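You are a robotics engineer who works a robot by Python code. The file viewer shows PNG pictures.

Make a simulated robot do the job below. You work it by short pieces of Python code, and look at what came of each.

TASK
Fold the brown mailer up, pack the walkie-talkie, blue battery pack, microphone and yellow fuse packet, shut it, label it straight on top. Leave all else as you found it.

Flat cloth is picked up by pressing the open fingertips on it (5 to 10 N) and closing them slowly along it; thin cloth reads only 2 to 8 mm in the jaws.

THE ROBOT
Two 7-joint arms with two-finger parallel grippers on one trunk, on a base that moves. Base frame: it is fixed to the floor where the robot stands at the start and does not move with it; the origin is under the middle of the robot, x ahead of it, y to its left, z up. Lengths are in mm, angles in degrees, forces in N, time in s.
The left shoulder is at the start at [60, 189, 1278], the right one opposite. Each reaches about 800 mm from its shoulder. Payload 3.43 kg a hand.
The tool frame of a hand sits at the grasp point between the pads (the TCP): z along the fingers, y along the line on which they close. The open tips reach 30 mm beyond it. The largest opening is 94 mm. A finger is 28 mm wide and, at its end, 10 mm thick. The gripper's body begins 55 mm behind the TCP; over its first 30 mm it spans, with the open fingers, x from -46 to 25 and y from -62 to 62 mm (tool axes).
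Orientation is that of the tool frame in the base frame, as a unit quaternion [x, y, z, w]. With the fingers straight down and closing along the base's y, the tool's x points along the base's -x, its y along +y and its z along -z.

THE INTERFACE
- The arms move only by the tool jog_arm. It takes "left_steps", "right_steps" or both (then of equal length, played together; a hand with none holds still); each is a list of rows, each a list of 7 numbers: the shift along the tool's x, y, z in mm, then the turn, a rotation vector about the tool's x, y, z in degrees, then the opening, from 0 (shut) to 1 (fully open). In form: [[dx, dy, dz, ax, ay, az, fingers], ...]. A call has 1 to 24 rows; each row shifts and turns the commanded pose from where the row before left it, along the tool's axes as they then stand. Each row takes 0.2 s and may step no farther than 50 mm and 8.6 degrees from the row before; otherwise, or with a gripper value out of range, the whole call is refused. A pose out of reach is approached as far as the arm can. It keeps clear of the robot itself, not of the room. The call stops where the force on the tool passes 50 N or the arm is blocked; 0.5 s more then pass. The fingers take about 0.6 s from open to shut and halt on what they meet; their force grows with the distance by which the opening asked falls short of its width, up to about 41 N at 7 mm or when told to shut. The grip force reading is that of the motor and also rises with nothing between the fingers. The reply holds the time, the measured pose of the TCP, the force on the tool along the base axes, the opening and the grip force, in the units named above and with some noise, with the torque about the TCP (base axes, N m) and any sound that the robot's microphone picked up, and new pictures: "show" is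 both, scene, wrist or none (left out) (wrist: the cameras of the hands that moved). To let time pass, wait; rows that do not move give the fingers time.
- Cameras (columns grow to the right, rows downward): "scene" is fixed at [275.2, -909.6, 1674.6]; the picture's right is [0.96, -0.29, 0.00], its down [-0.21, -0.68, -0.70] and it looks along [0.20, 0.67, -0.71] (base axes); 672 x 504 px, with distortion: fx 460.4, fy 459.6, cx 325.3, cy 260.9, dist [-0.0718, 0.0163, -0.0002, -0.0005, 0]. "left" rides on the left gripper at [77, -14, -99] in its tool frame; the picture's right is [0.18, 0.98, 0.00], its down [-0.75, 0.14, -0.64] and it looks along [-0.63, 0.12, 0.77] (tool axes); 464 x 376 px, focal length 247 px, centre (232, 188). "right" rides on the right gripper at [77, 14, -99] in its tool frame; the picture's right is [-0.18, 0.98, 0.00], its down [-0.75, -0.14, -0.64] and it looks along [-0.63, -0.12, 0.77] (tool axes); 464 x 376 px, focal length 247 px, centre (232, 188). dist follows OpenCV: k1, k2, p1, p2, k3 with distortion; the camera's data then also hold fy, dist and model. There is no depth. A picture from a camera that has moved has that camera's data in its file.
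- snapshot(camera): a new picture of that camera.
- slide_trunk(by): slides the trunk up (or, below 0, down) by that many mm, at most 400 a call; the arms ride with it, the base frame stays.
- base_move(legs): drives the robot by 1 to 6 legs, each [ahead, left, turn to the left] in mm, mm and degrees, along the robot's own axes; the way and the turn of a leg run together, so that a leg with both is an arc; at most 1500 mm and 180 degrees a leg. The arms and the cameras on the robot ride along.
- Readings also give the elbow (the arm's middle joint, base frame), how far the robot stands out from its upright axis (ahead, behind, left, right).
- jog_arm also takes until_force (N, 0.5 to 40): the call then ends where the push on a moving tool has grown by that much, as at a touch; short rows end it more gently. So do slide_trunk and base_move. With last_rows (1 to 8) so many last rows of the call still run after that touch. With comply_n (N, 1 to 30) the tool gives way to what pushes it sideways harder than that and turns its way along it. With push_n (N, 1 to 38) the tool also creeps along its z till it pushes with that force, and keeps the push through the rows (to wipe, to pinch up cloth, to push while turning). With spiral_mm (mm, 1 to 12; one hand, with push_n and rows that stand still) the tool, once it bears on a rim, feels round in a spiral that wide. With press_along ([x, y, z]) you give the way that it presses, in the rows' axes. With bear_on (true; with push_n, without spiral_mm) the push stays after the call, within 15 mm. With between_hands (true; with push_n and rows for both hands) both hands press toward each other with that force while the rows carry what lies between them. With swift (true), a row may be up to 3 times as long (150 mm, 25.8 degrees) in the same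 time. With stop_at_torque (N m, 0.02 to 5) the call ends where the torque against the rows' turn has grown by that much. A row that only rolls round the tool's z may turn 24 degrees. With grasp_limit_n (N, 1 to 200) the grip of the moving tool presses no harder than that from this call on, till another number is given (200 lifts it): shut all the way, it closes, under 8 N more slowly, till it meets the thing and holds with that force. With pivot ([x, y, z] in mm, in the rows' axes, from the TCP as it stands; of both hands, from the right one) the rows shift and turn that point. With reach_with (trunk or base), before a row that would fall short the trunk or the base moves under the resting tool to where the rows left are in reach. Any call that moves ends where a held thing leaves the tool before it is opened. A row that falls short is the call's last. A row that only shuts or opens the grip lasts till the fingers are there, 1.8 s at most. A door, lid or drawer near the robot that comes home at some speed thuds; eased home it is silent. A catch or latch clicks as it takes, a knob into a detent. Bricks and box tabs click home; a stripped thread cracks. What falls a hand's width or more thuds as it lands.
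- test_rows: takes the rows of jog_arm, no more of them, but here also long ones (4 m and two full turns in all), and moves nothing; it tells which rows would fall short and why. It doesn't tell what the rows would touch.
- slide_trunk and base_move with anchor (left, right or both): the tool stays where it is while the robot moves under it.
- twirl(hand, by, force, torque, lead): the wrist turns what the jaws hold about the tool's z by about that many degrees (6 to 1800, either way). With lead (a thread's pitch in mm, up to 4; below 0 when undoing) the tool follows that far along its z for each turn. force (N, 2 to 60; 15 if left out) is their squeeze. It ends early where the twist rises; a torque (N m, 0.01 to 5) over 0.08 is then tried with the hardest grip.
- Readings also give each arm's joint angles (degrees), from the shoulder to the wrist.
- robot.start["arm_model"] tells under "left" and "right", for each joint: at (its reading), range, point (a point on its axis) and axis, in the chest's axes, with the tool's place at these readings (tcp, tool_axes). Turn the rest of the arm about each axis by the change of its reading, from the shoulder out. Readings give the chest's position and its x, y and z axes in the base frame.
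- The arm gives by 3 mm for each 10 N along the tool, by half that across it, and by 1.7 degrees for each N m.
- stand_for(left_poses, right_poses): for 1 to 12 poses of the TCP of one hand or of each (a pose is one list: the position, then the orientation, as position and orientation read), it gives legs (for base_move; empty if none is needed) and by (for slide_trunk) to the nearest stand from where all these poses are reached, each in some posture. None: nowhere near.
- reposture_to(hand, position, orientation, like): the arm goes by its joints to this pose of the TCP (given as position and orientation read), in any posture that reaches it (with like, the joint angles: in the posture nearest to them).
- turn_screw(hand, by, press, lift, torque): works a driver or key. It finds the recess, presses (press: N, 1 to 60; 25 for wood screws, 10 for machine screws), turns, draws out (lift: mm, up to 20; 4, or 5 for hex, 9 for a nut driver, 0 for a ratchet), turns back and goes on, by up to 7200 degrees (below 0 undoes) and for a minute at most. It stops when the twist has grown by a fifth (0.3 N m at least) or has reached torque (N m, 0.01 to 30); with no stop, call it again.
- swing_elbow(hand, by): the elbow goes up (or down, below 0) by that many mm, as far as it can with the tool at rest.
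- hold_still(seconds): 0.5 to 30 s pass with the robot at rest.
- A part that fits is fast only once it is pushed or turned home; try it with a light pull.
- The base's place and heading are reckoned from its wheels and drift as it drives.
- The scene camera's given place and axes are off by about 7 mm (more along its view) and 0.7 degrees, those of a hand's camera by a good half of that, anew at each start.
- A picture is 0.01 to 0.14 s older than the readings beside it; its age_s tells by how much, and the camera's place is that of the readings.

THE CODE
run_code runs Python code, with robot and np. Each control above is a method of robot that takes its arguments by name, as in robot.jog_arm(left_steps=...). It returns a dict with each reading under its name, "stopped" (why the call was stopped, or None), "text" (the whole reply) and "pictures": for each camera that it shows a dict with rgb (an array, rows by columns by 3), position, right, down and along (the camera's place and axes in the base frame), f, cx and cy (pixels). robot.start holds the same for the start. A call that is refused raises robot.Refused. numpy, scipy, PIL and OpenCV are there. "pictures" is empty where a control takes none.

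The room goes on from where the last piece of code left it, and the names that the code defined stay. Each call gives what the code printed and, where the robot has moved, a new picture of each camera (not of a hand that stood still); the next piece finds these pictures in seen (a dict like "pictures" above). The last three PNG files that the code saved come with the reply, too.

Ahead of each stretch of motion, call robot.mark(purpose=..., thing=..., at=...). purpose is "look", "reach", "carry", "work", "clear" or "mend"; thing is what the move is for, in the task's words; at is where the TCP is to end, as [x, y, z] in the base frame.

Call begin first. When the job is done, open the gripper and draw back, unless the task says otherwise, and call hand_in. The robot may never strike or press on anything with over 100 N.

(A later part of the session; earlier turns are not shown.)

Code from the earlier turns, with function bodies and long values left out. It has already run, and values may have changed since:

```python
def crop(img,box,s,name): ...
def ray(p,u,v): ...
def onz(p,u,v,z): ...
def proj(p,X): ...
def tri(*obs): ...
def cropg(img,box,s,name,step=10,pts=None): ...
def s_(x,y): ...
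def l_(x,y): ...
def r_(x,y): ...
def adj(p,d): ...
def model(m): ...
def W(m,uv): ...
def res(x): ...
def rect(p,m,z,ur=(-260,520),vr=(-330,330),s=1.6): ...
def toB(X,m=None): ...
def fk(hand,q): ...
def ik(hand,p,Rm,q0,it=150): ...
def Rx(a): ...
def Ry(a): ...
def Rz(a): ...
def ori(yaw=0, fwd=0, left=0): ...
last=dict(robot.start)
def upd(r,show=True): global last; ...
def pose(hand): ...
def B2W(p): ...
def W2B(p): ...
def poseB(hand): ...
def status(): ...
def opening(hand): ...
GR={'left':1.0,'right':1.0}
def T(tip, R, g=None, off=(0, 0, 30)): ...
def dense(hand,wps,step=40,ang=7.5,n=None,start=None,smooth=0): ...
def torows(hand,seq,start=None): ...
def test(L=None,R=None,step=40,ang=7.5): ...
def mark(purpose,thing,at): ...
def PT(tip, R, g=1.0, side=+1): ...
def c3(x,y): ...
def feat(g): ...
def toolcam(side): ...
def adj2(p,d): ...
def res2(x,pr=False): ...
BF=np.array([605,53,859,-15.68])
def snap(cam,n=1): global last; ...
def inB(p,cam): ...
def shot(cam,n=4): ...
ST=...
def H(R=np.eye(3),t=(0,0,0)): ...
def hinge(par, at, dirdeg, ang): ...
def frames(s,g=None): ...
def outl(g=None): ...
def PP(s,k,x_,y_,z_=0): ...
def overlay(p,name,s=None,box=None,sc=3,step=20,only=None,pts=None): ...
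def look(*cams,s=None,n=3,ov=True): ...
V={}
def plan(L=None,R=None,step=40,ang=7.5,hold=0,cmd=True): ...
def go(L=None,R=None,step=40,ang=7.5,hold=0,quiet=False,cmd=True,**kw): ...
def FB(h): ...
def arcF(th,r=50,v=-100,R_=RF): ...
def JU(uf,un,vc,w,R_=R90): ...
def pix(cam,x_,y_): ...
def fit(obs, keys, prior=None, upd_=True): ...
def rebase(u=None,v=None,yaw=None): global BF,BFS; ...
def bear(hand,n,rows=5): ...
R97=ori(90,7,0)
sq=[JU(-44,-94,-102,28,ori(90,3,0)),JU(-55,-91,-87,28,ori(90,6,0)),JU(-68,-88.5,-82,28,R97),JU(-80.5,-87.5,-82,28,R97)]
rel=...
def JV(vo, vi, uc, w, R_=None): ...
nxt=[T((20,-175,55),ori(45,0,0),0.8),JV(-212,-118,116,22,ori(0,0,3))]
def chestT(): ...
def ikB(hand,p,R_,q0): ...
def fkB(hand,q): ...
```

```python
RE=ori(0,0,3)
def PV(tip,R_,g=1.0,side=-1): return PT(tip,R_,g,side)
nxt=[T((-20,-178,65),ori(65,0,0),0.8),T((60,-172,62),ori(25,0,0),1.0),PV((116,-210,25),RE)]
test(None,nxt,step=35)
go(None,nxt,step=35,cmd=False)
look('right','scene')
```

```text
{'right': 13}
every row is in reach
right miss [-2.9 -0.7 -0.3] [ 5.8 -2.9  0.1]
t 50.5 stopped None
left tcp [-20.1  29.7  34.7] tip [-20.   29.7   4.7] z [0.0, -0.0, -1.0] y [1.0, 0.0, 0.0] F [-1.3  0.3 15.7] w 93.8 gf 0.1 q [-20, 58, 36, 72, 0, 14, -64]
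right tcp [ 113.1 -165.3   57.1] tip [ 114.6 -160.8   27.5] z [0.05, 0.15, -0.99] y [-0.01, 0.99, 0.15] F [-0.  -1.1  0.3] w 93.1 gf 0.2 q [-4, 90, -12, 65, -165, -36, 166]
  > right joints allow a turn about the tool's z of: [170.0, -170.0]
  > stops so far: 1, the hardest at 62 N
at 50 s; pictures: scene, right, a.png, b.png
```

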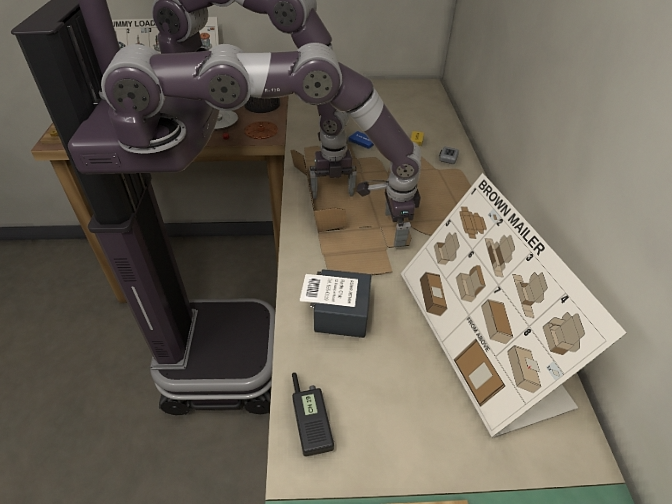

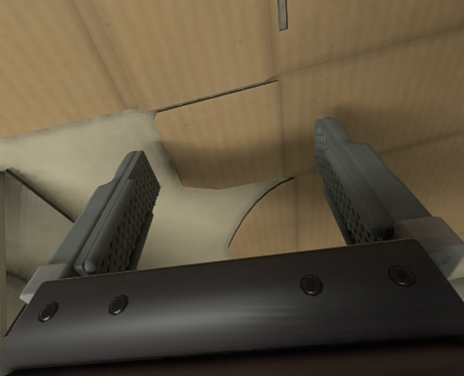

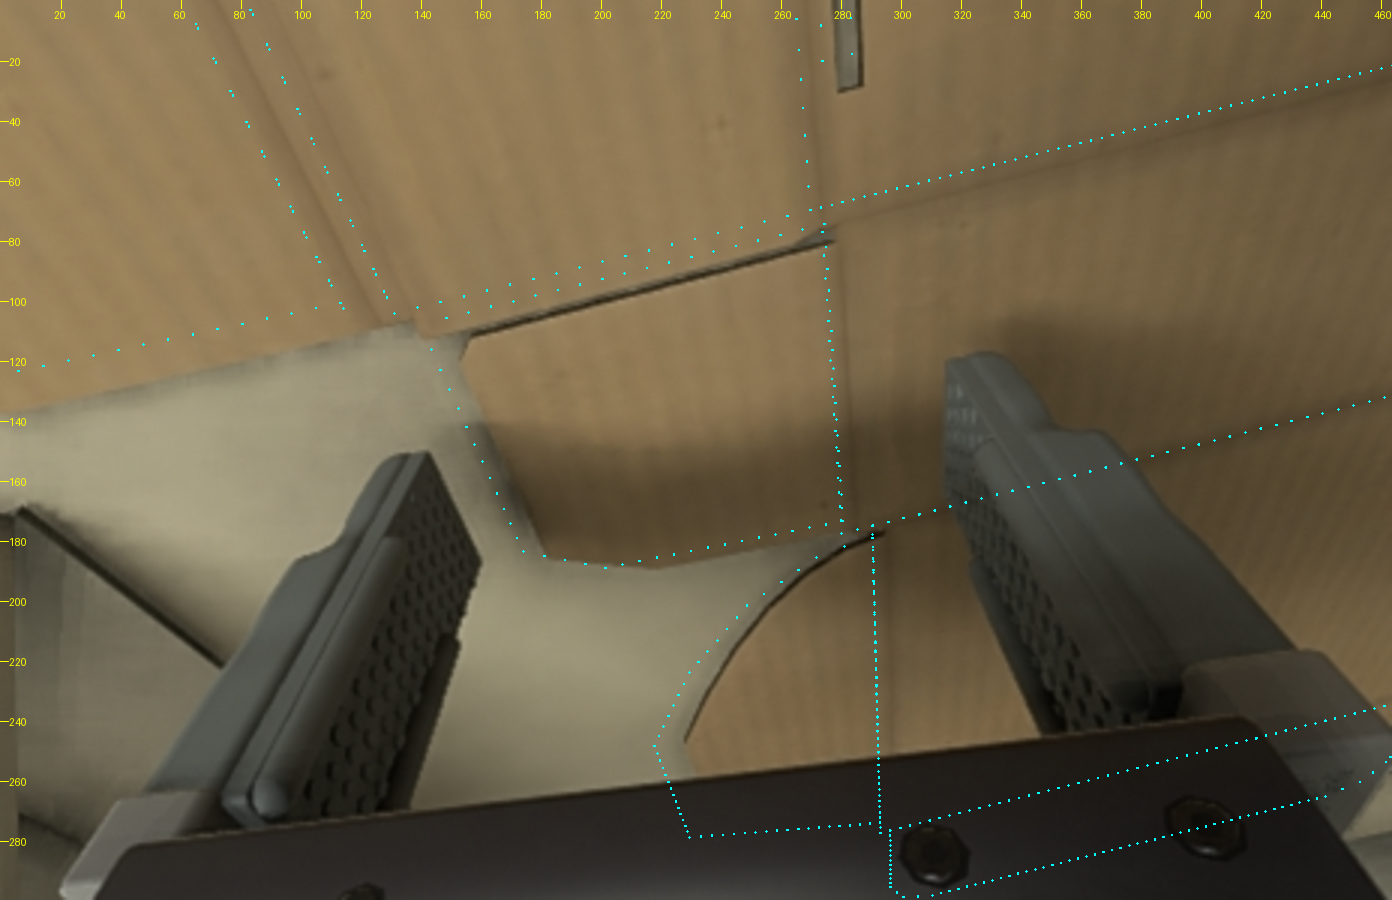

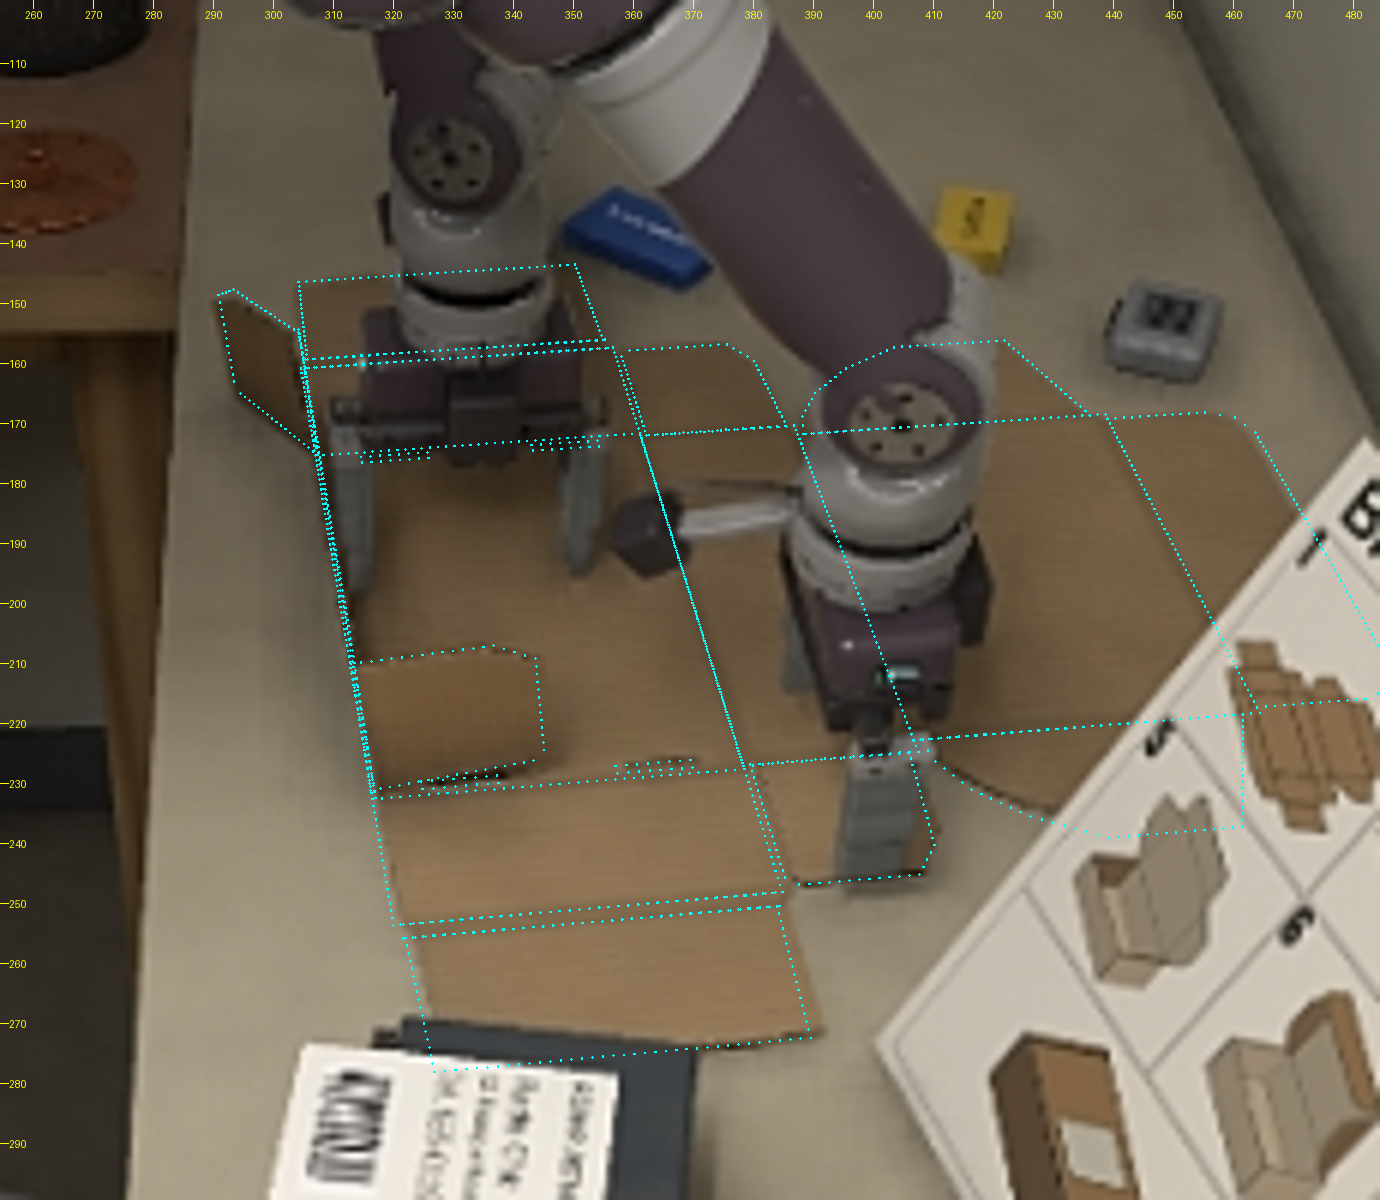

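```python
print(last['chest position'],last['trunk travel left (down, up)'])
for q in ([-4,70,-5,95,-164,0,166],[-4,60,5,95,-164,0,166],[-4,55,10,92,-164,0,166],[-4,50,15,97,-164,0,166]):
    p,R_,pts=fkB('right',q); print(q,p+30*R_[:,2],R_[:,2],pts[5])
qa=[-4,58,8,94,-164,0,166]; pa,Ra_,_=fkB('right',qa)
print(pa+30*Ra_[:,2],Ra_)
test(None,[(pa,Ra_,1)],step=35)
```

```text
[185.0, 154.6, 1312.9] [-838.0, 152.0]
[-4, 70, -5, 95, -164, 0, 166] [ 101.7 -192.4   81.1] [ 0.3 -0.  -0.9] [  21.3 -190.2  301.9]
[-4, 60, 5, 95, -164, 0, 166] [  90.  -192.1  106.1] [ 0.3 -0.  -0.9] [   9.6 -189.9  327. ]
[-4, 55, 10, 92, -164, 0, 166] [ 106.5 -192.6  129.2] [ 0.4 -0.  -0.9] [  14.7 -190.1  345.5]
[-4, 50, 15, 97, -164, 0, 166] [  57.8 -191.1  121.9] [ 0.3 -0.  -1. ] [ -14.8 -189.2  345.4]
[  87.7 -192.   108.1] [[-0.9  0.1  0.3]
 [ 0.1  1.  -0. ]
 [-0.3  0.  -0.9]]
{'right': 3}
every row is in reach
at 50 s; pictures: scene
```

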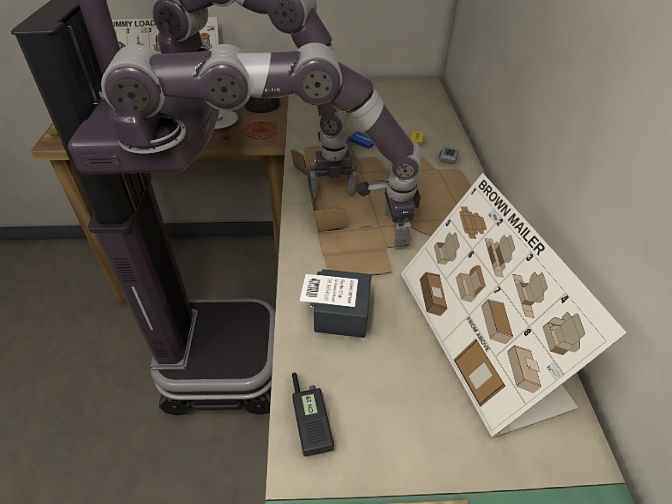

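```python
qa=[-7,63,2,95,-164,0,168]; pa,Ra_,_=fkB('right',qa)
mark('mend','brown mailer back ear',pa)
go(None,[(pa,Ra_,1)],step=35,cmd=False)
q=np.array(last['right_joint angles']); 
like=q.copy(); like[6]=q[6]+q[4]; like[4]=0; like[5]=-q[5]; print(like)
for t in np.linspace(0,1,6):
    p,R_,_=fkB('right',q+(like-q)*t); print(p+30*R_[:,2])
```

```text
right miss [ 6.9 11.8  2. ] [-6.7  3.   0.1]
t 52.2 stopped None
left tcp [-19.8  29.7  34.7] tip [-19.7  29.7   4.7] z [0.0, -0.0, -1.0] y [1.0, 0.0, 0.0] F [-2.4 -0.1 20.9] w 93.6 gf 0.2 q [-20, 60, 36, 70, 0, 14, -64]
right tcp [  90.7 -154.2  129.1] tip [  99.5 -157.3  100.6] z [0.29, -0.1, -0.95] y [0.04, 0.99, -0.09] F [ 0.2 -0.5  0.3] w 93.1 gf 0.1 q [-11, 53, 30, 71, -35, 13, 40]
  > right joints allow a turn about the tool's z of: [130.0, -210.0]
  > stops so far: 1, the hardest at 62 N
[-11.2  52.6  29.6  70.6   0.  -13.1   5.1]
[  97.8 -159.5  100.1]
[ 111.6 -142.6  103.6]
[ 127.6 -129.7  110.3]
[ 145.1 -121.6  119.6]
[ 163.  -118.5  131.2]
[ 180.5 -120.8  144.5]
at 52 s; pictures: scene, right
```

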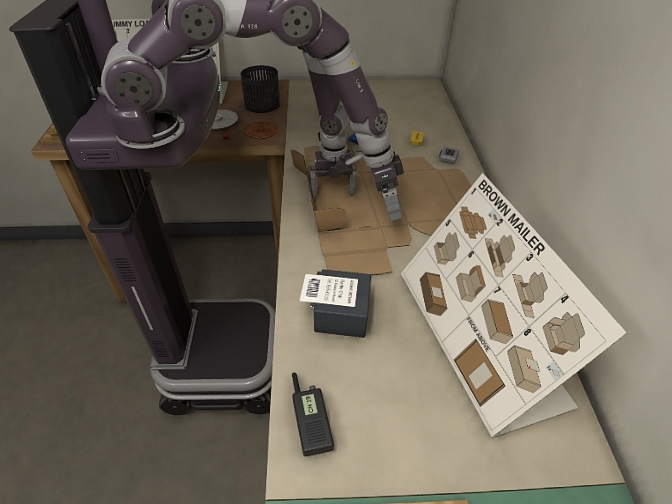

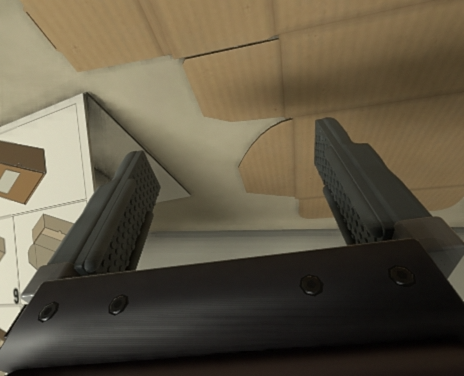

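```python
wp=[PV((117,-209,12),RE)]
test(None,wp,step=30,ang=6)
mark('reach','brown mailer back ear',PV((117,-209,0),RE)[0])
go(None,wp,step=30,ang=6,cmd=False)
look('right')
```

```text
{'right': 4}
every row is in reach
right miss [ 2.8 -1.9 -0.1] [-0.   0.4 -0. ]
t 53.9 stopped None
left tcp [-19.8  29.7  34.7] tip [-19.7  29.7   4.7] z [0.0, -0.0, -1.0] y [1.0, 0.0, 0.0] F [-1.   0.2 20.8] w 93.7 gf 0.1 q [-20, 60, 36, 70, 0, 14, -64]
right tcp [ 119.8 -165.6   44.3] tip [ 119.6 -164.    14.3] z [-0.01, 0.05, -1.0] y [0.0, 1.0, 0.05] F [-0.2 -0.3 -0.7] w 93.1 gf 0.1 q [-6, 92, 1, 42, 4, 45, -3]
  > right joints allow a turn about the tool's z of: [170.0, -170.0]
  > stops so far: 1, the hardest at 62 N
at 54 s; pictures: scene, right, a.png
```

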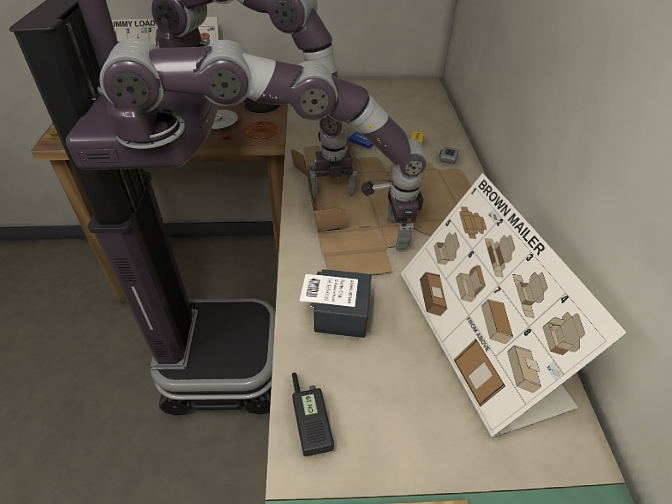

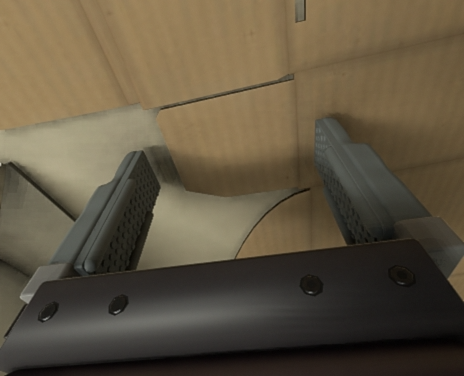

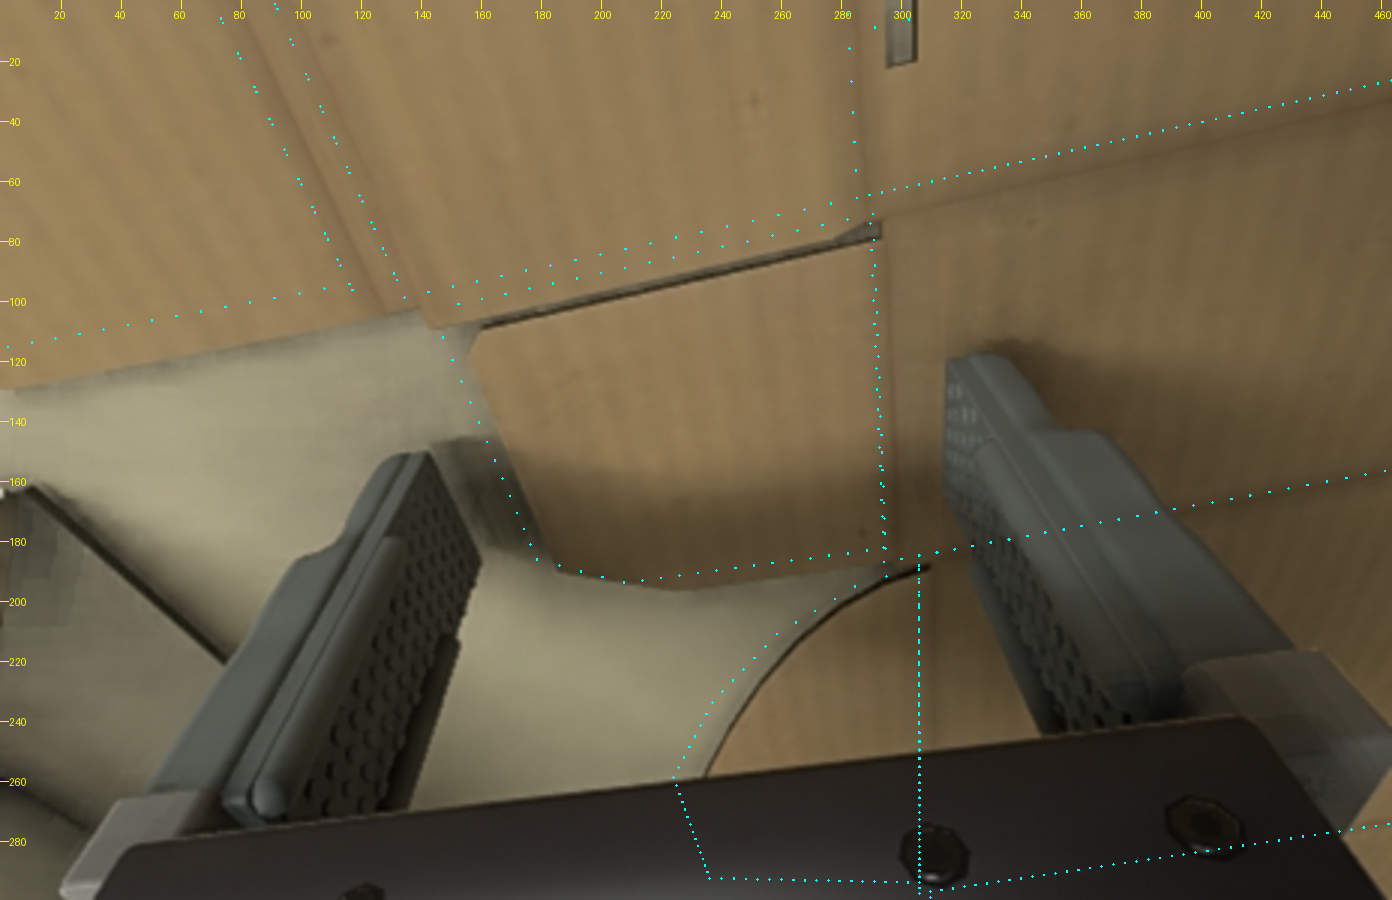

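```python
def flat(cam,pts,w=3): 
    for x_,y_ in pts: print((x_,y_),onz(V[cam],*pix(cam,x_,y_),w))
flat('right',[(470,355),(555,572),(680,591),(893,300),(897,520),(1100,175),(881,220),(881,238),(430,328),(928,566),(902,66)])
go(None,[PV((119,-208,-6),RE)],step=4,until_force=2.5,cmd=False)
p,R_=poseB('right'); print('pad tip',p+R_@[0,-46.6,30])
```

```text
(470, 355) [  94.1 -199.1    3. ]
(555, 572) [ 146.3 -199.7    3. ]
(680, 591) [ 158.5 -173.5    3. ]
(893, 300) [ 100.2 -122.6    3. ]
(897, 520) [ 149.6 -122.8    3. ]
(1100, 175) [ 86.6 -88.4   3. ]
(881, 220) [  86.2 -124.2    3. ]
(881, 238) [  89.1 -124.3    3. ]
(430, 328) [  87.9 -204.     3. ]
(928, 566) [ 164.6 -115.9    3. ]
(902, 66) [  65.2 -120.4    3. ]
right miss [ 0.3 -1.1  8.2] [-0.2 -0.2 -0.2]
t 55.3 stopped stopped in row 5 (right hand): the force on the tool changed by as much as was asked; the commanded pose now lies on the row's line, as far along as the tool got
left tcp [-19.8  29.7  34.7] tip [-19.7  29.7   4.7] z [0.0, -0.0, -1.0] y [1.0, 0.0, 0.0] F [-1.1  0.1 18.5] w 93.7 gf 0.0 q [-20, 60, 36, 70, 0, 14, -64]
right tcp [ 119.3 -163.7   34.6] tip [ 119.4 -162.3    4.6] z [0.0, 0.05, -1.0] y [0.0, 1.0, 0.05] F [ 0.5  0.3 -0.3] w 93.1 gf 0.0 q [-6, 93, 1, 40, 4, 45, -2]
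  > right joints allow a turn about the tool's z of: [170.0, -170.0]
  > stops so far: 1, the hardest at 62 N
  > stopped in row 5 (right hand): the force on the tool changed by as much as was asked; the commanded pose now lies on the row's line, as far along as the tool got
pad tip [ 119.3 -208.8    2.4]
at 55 s; pictures: scene, right
```

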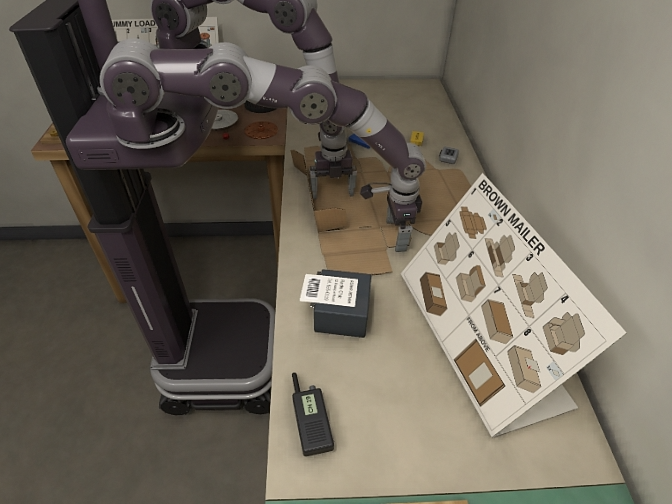

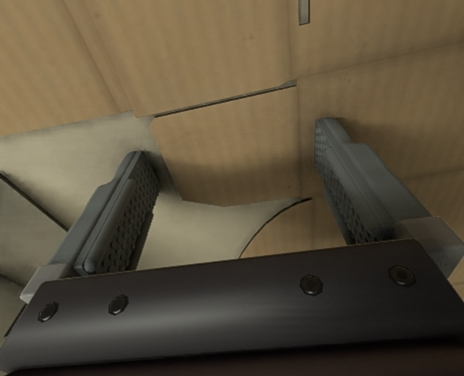

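```python
ST.update(u=3,v=2.5)
mark('work','brown mailer back ear',PV((120,-75,14),RE,0.45)[0])
go(None,[PV((120,-203,2.3),RE),PV((120,-196,2.3),RE)],step=4,hold=3,cmd=False)
p,R_=poseB('right'); print('pad tip',p+R_@[0,-46.6,30])
```

```text
right miss [-2.  -4.1 -0.4] [0.1 0.2 0.1]
t 56.8 stopped None
left tcp [-19.8  29.6  34.7] tip [-19.8  29.6   4.7] z [0.0, 0.0, -1.0] y [1.0, 0.0, 0.0] F [-1.1  2.  19.1] w 93.7 gf 0.0 q [-20, 60, 36, 70, 0, 14, -64]
right tcp [ 118.  -154.7   34.3] tip [ 117.9 -153.1    4.3] z [-0.0, 0.05, -1.0] y [-0.0, 1.0, 0.05] F [-1.1 -5.4  0. ] w 93.8 gf 2.9 q [-7, 94, 1, 40, 4, 45, -2]
  > right joints allow a turn about the tool's z of: [170.0, -170.0]
  > stops so far: 1, the hardest at 62 N
pad tip [ 118.  -199.6    1.8]
at 57 s; pictures: scene, right
```

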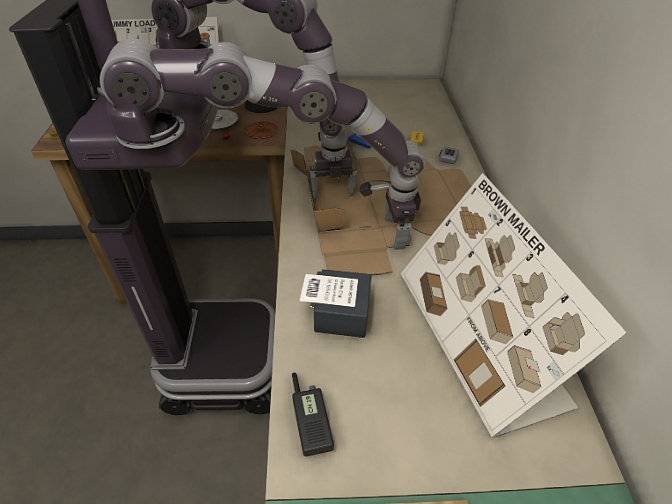

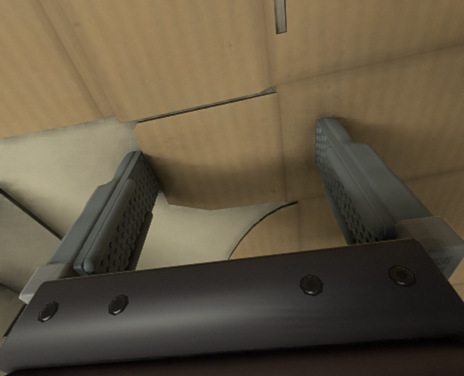

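```python
def earR(th,r,tilt,uc=120,hv=-123.0,hw=3.3,n=-1.2):
    t=np.radians(th); return PV((uc,hv-r*np.cos(t)+n*np.sin(t),hw+r*np.sin(t)+n*np.cos(t)),ori(0,0,tilt))
tl=lambda th: float(np.interp(th,[0,25,110,180],[3,3,25,25]))
w1=[earR(th,73,tl(th)) for th in range(6,61,6)]
w2=[earR(th,73,tl(th)) for th in range(66,127,6)]+[earR(135,69,25),earR(145,62,25),earR(156,58,25),earR(167,56,25,n=-2.5)]
test(None,w1+w2,step=10)
go(None,w1,step=8,hold=2)
ST.update(eBR=60)
look('right')
```

```text
{'right': 21}
every row is in reach
right miss [-0.7 -1.3  1.2] [ 0.4 -0.2  0.1]
t 59.7 stopped None
left tcp [-19.8  29.7  34.7] tip [-19.7  29.7   4.7] z [0.0, -0.0, -1.0] y [1.0, 0.0, 0.0] F [-2.2  0.1 18.6] w 93.7 gf 0.1 q [-20, 60, 36, 70, 0, 14, -64]
right tcp [ 119.3 -122.2  106.3] tip [ 119.3 -115.7   77. ] z [0.0, 0.22, -0.98] y [-0.0, 0.98, 0.22] F [-0.2  0.3  0.1] w 93.0 gf 0.1 q [-7, 78, 6, 53, 18, 44, -12]
  > right joints allow a turn about the tool's z of: [180.0, -160.0]
  > stops so far: 1, the hardest at 62 N
at 60 s; pictures: scene, right, a.png
```

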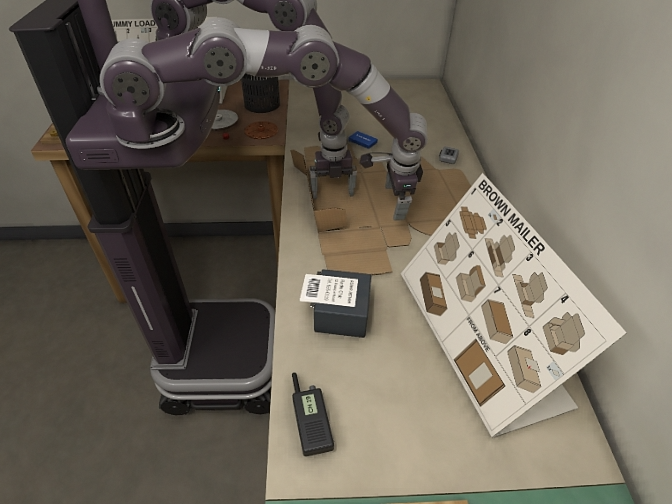

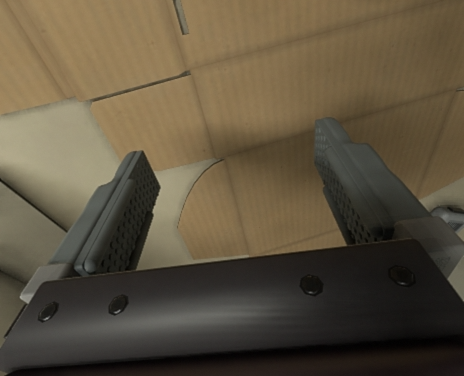

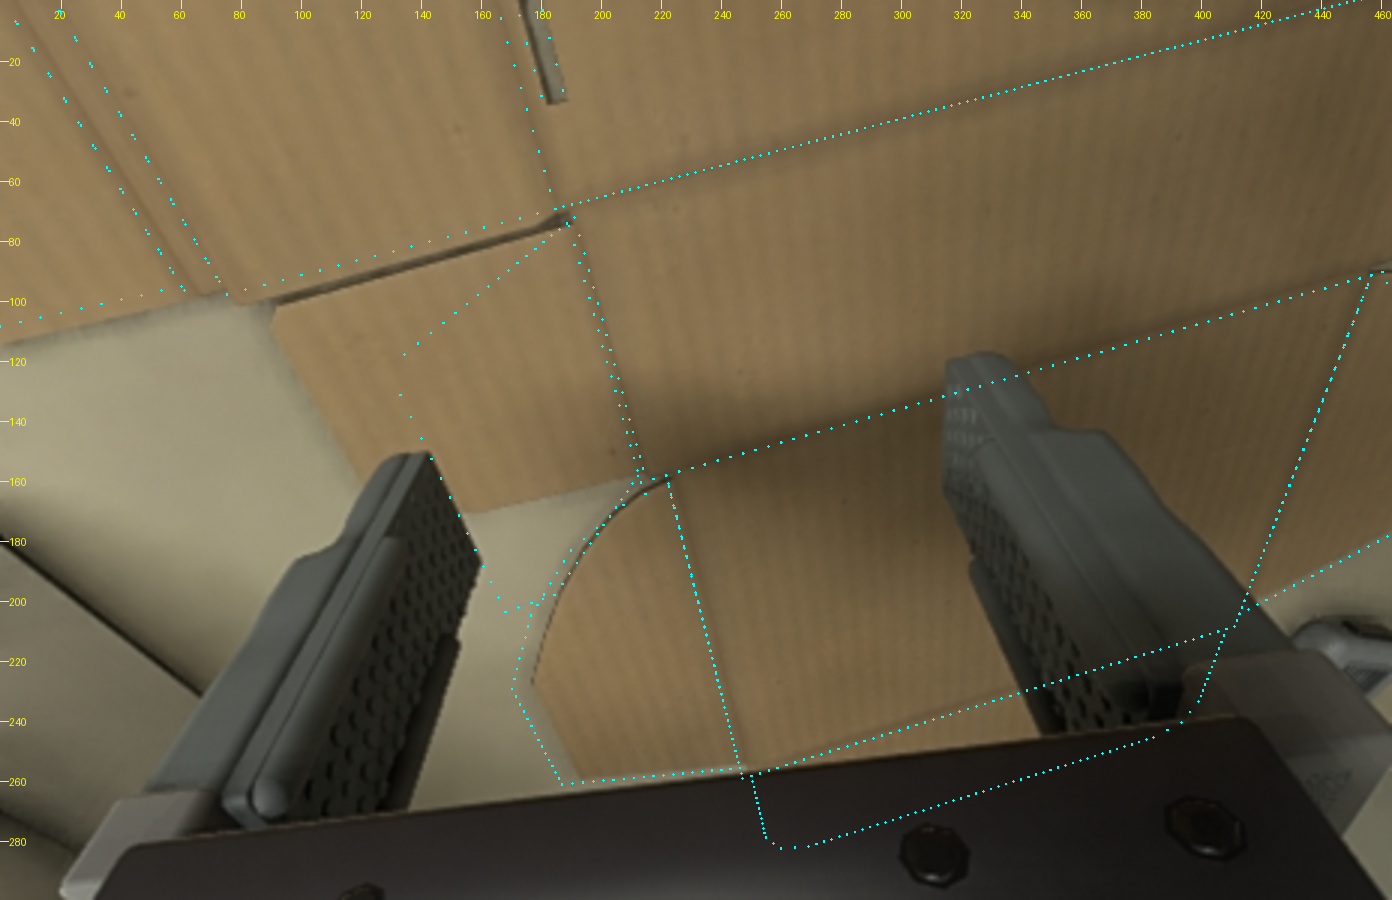

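```python
ST.update(eBR=0)
flat('right',[(272,320),(277,302),(468,513),(570,212),(572,225),(228,305),(670,477),(556,102),(533,680)],4.5)
cropg(V['right']['rgb'],(50,55,240,185),7,'a.png')
look_s=shot('scene',8); cropg(look_s['rgb'],(365,205,435,265),16,'b.png'); cropg(V['scene']['rgb'],(365,205,435,265),16,'c.png')
```

```text
(272, 320) [  92.4 -196.8    4.5]
(277, 302) [  88.9 -193.7    4.5]
(468, 513) [ 157.  -174.5    4.5]
(570, 212) [  86.1 -122.4    4.5]
(572, 225) [  89.  -122.8    4.5]
(228, 305) [  86.8 -203.9    4.5]
(670, 477) [ 164.  -114.6    4.5]
(556, 102) [  64.3 -119.     4.5]
(533, 680) [ 229.3 -178.9    4.5]
at 60 s; pictures: a.png, b.png, c.png
```

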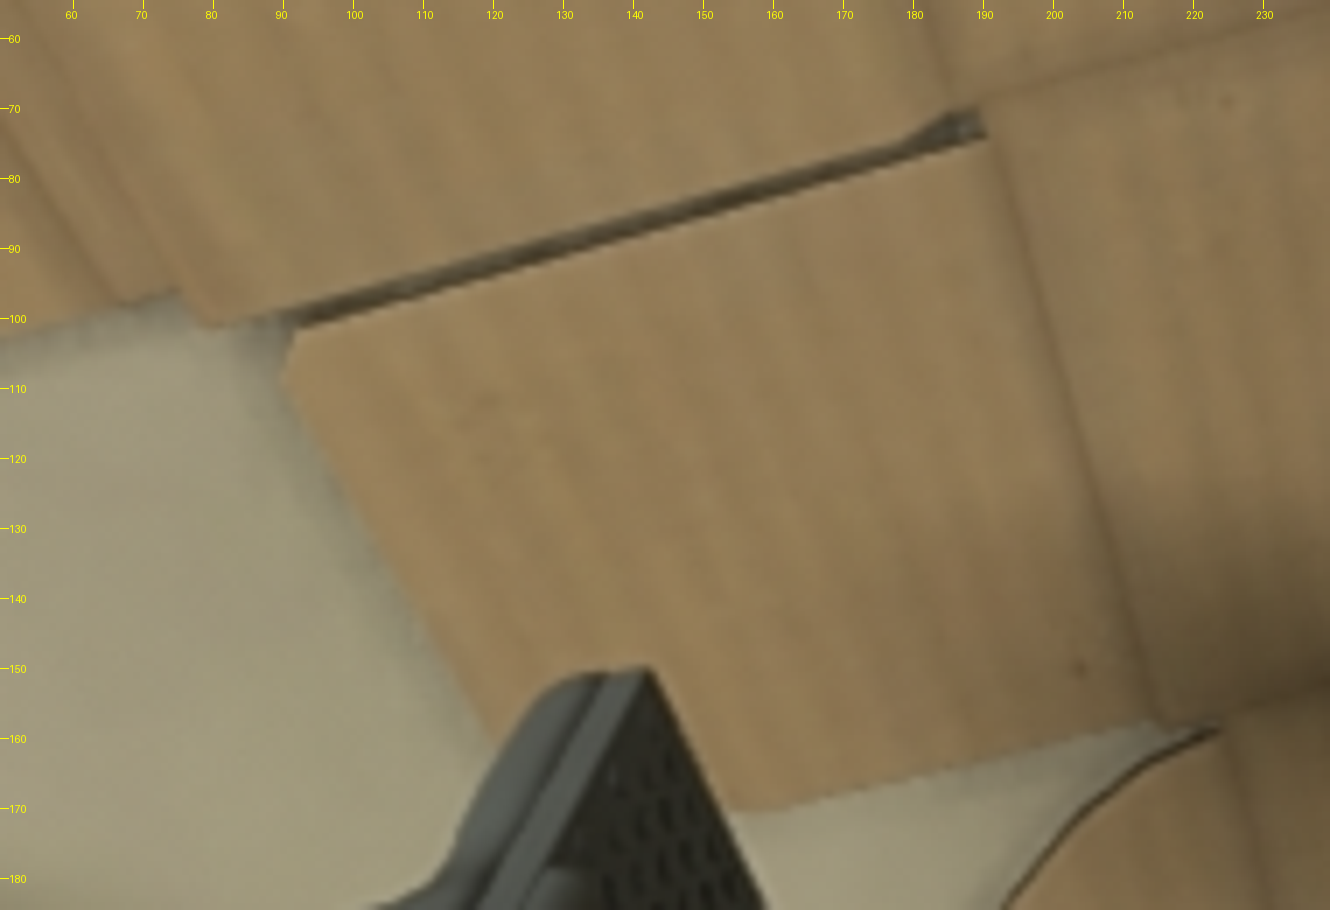

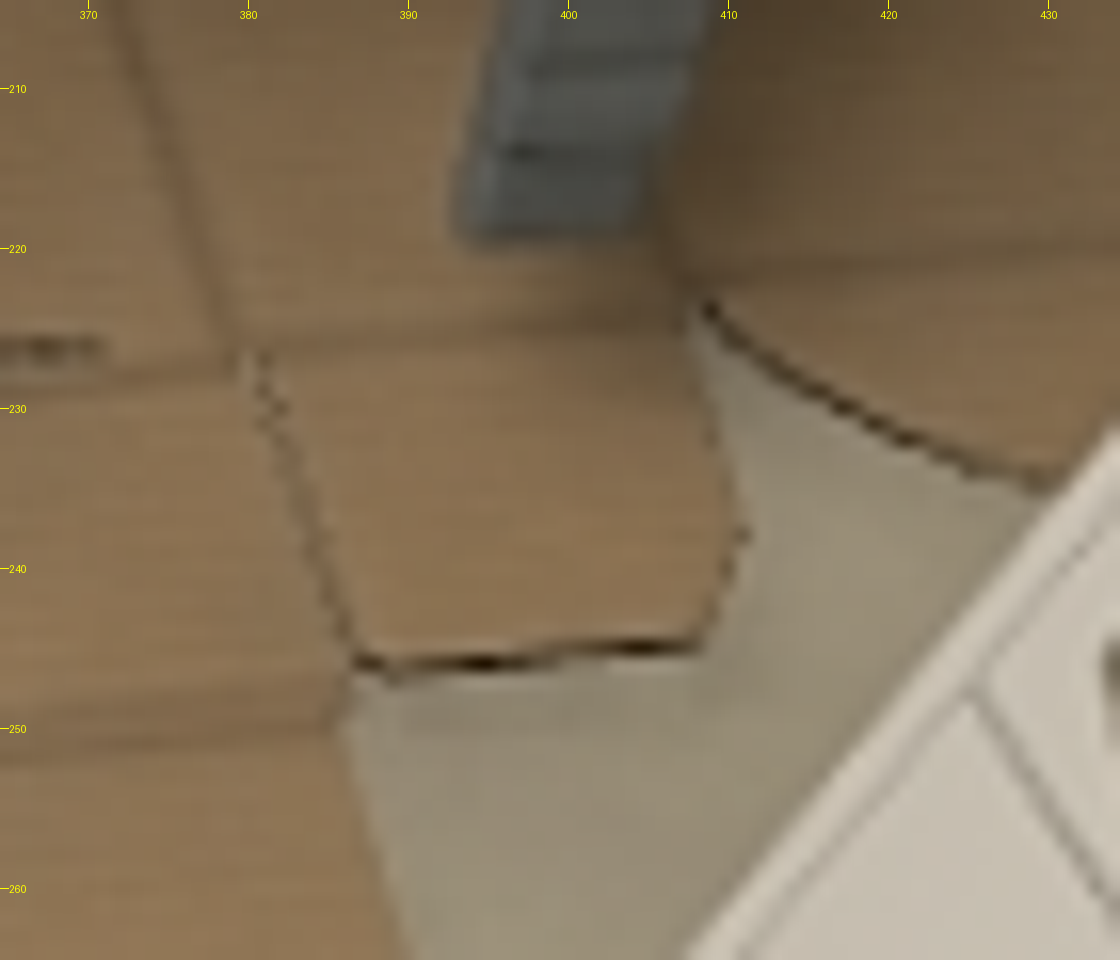

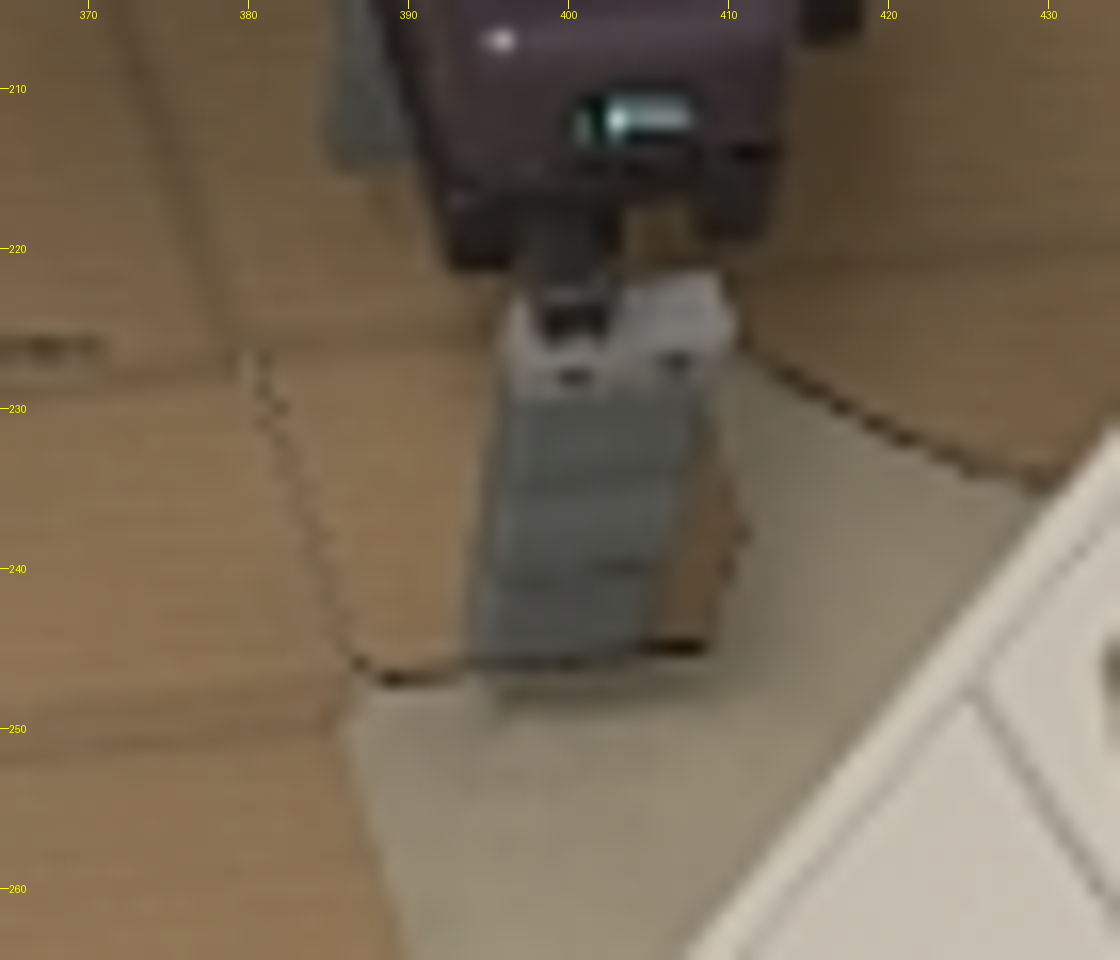

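```python
bear('left',30,4)
mark('mend','brown mailer back ear',PV((120,-208,2),RE)[0])
go(None,[PV((120,-207,28),RE),PV((120,-207,6),RE)],step=25,cmd=False,quiet=True)
def padtip(h='right',side=-1):
    p,R_=poseB(h); return p+R_@[0,side*last[h+'_gripper_width']/2,30]
print(padtip())
go(None,[PV((120,-207,-4),RE)],step=3,until_force=2.5,cmd=False,quiet=True); print(padtip())
z0=padtip()[2]
mark('work','brown mailer back ear',PV((120,-75,14),RE,0.45)[0])
go(None,[PV((120,-201,z0-.3),RE),PV((120,-194.5,z0-.3),RE)],step=4,hold=2,cmd=False,quiet=True); print(padtip(),FB('right'))
go(None,[PV((120,-194.3,z0+4),RE),PV((120,-193.5,z0+12),RE)],step=3,hold=2,quiet=True); print(padtip(),FB('right'))
ST.update(eBR=9)
look('right')
```

```text
t 60.7 stopped None
left tcp [-19.8  29.7  34.6] tip [-19.7  29.7   4.6] z [0.0, -0.0, -1.0] y [1.0, 0.0, 0.0] F [-2.8  2.2 33. ] w 93.7 gf 0.2 q [-20, 60, 36, 70, 0, 14, -64]
right tcp [ 118.5 -121.2  106. ] tip [ 118.6 -114.7   76.7] z [0.0, 0.22, -0.98] y [-0.0, 0.98, 0.22] F [ 0.4 -0.4 -0.6] w 93.0 gf 0.0 q [-7, 79, 5, 52, 18, 45, -12]
  > left joints allow a turn about the tool's z of: [110.0, -230.0]
  > stops so far: 1, the hardest at 62 N
[ 120.  -207.4    5.2]
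t 63.8 stopped stopped in row 3 (right hand): the force on the tool changed by as much as was asked; the commanded pose now lies on the row's line, as far along as the tool got
left tcp [-19.7  29.7  34.6] tip [-19.6  29.6   4.6] z [0.0, -0.0, -1.0] y [1.0, 0.0, 0.0] F [-2.9  0.6 29.2] w 93.7 gf 0.0 q [-20, 60, 36, 70, 0, 14, -64]
right tcp [ 120.1 -162.1   34.1] tip [ 120.  -160.8    4.1] z [-0.0, 0.05, -1.0] y [-0.0, 1.0, 0.05] F [1.  0.6 1.1] w 93.0 gf 0.2 q [-6, 95, 1, 38, 4, 47, -2]
  > right joints allow a turn about the tool's z of: [170.0, -170.0]
  > stops so far: 1, the hardest at 62 N
  > stopped in row 3 (right hand): the force on the tool changed by as much as was asked; the commanded pose now lies on the row's line, as far along as the tool got
[ 120.2 -207.2    2. ]
[ 120.7 -198.3    2.5] [  0.2 -13.5   0.1]
[ 119.6 -197.8   14.5] [  0.2 -13.3   1.6]
at 67 s; pictures: scene, right, a.png
```

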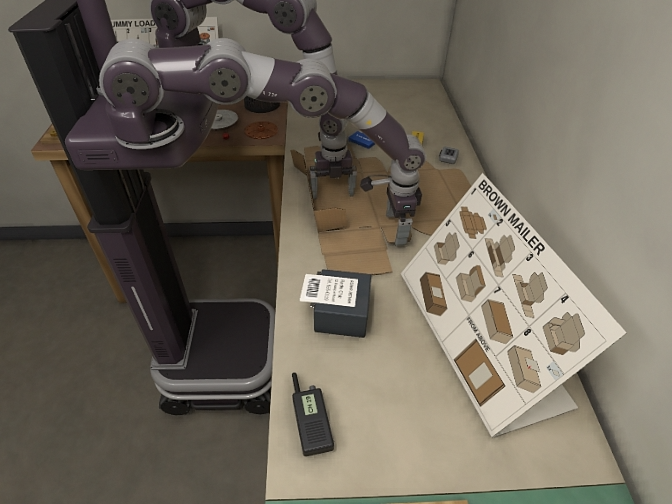

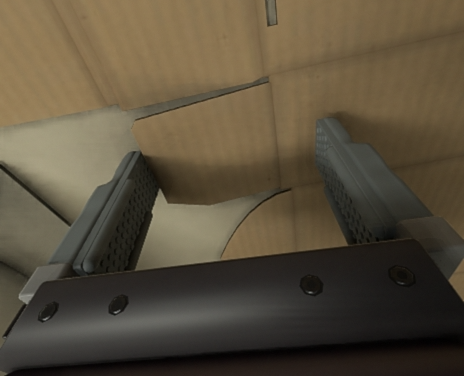

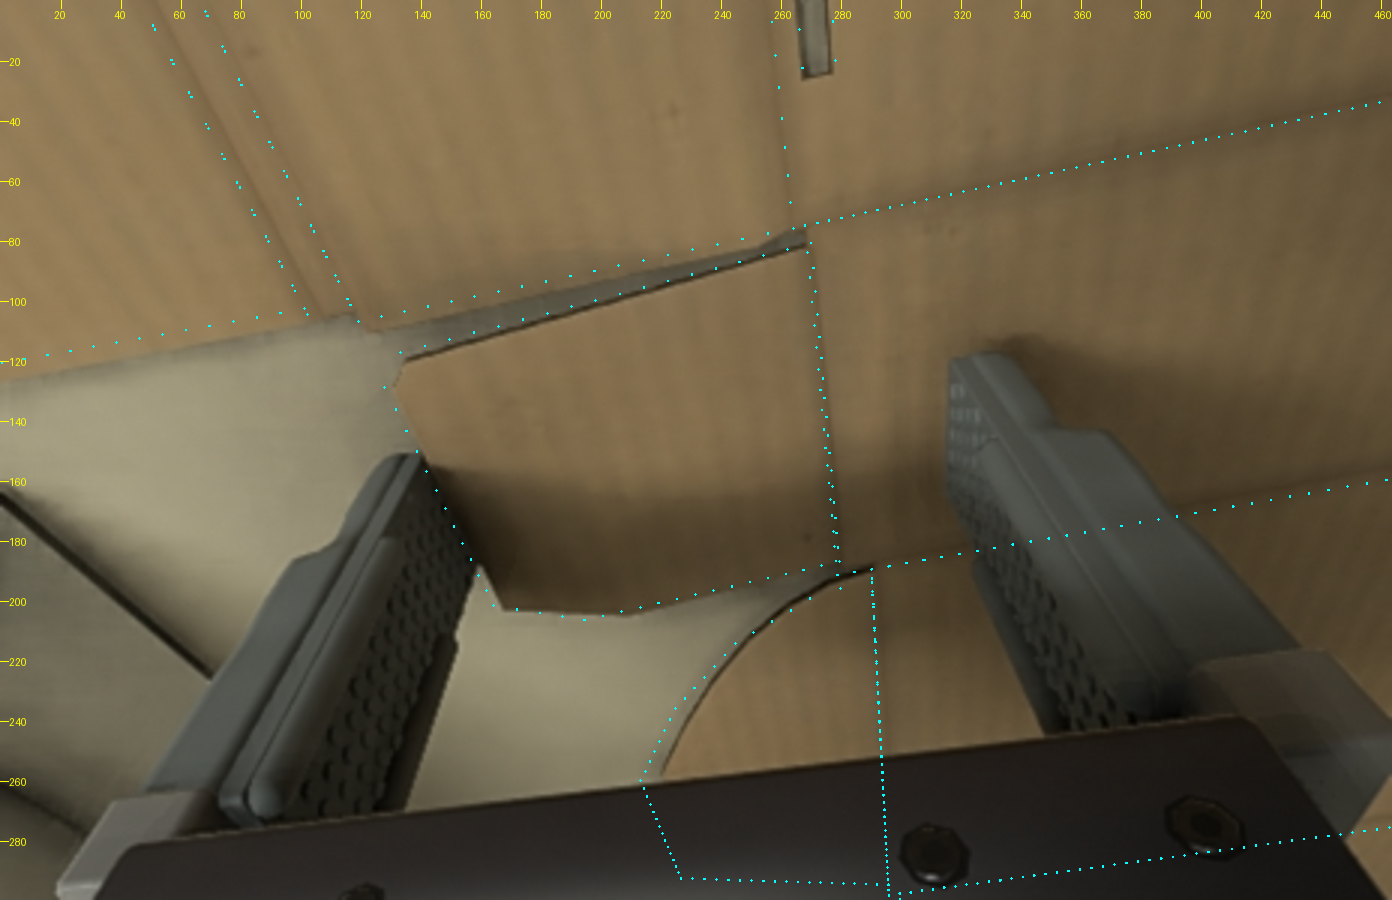

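```python
def earR(th,r,tilt,uc=120,hv=-122.0,hw=3.3,n=-1.2,g=1.0):
    t=np.radians(th); return PV((uc,hv-r*np.cos(t)+n*np.sin(t),hw+r*np.sin(t)+n*np.cos(t)),ori(0,0,tilt),g)
go(None,[earR(th,72.3,3) for th in range(15,56,5)],step=6,hold=2,quiet=True); print(padtip(),FB('right'))
ST.update(eBR=55)
look('right')
```

```text
[ 119.6 -164.7   62.1] [ 0.1 -0.2 -0.5]
at 69 s; pictures: scene, right, a.png
```

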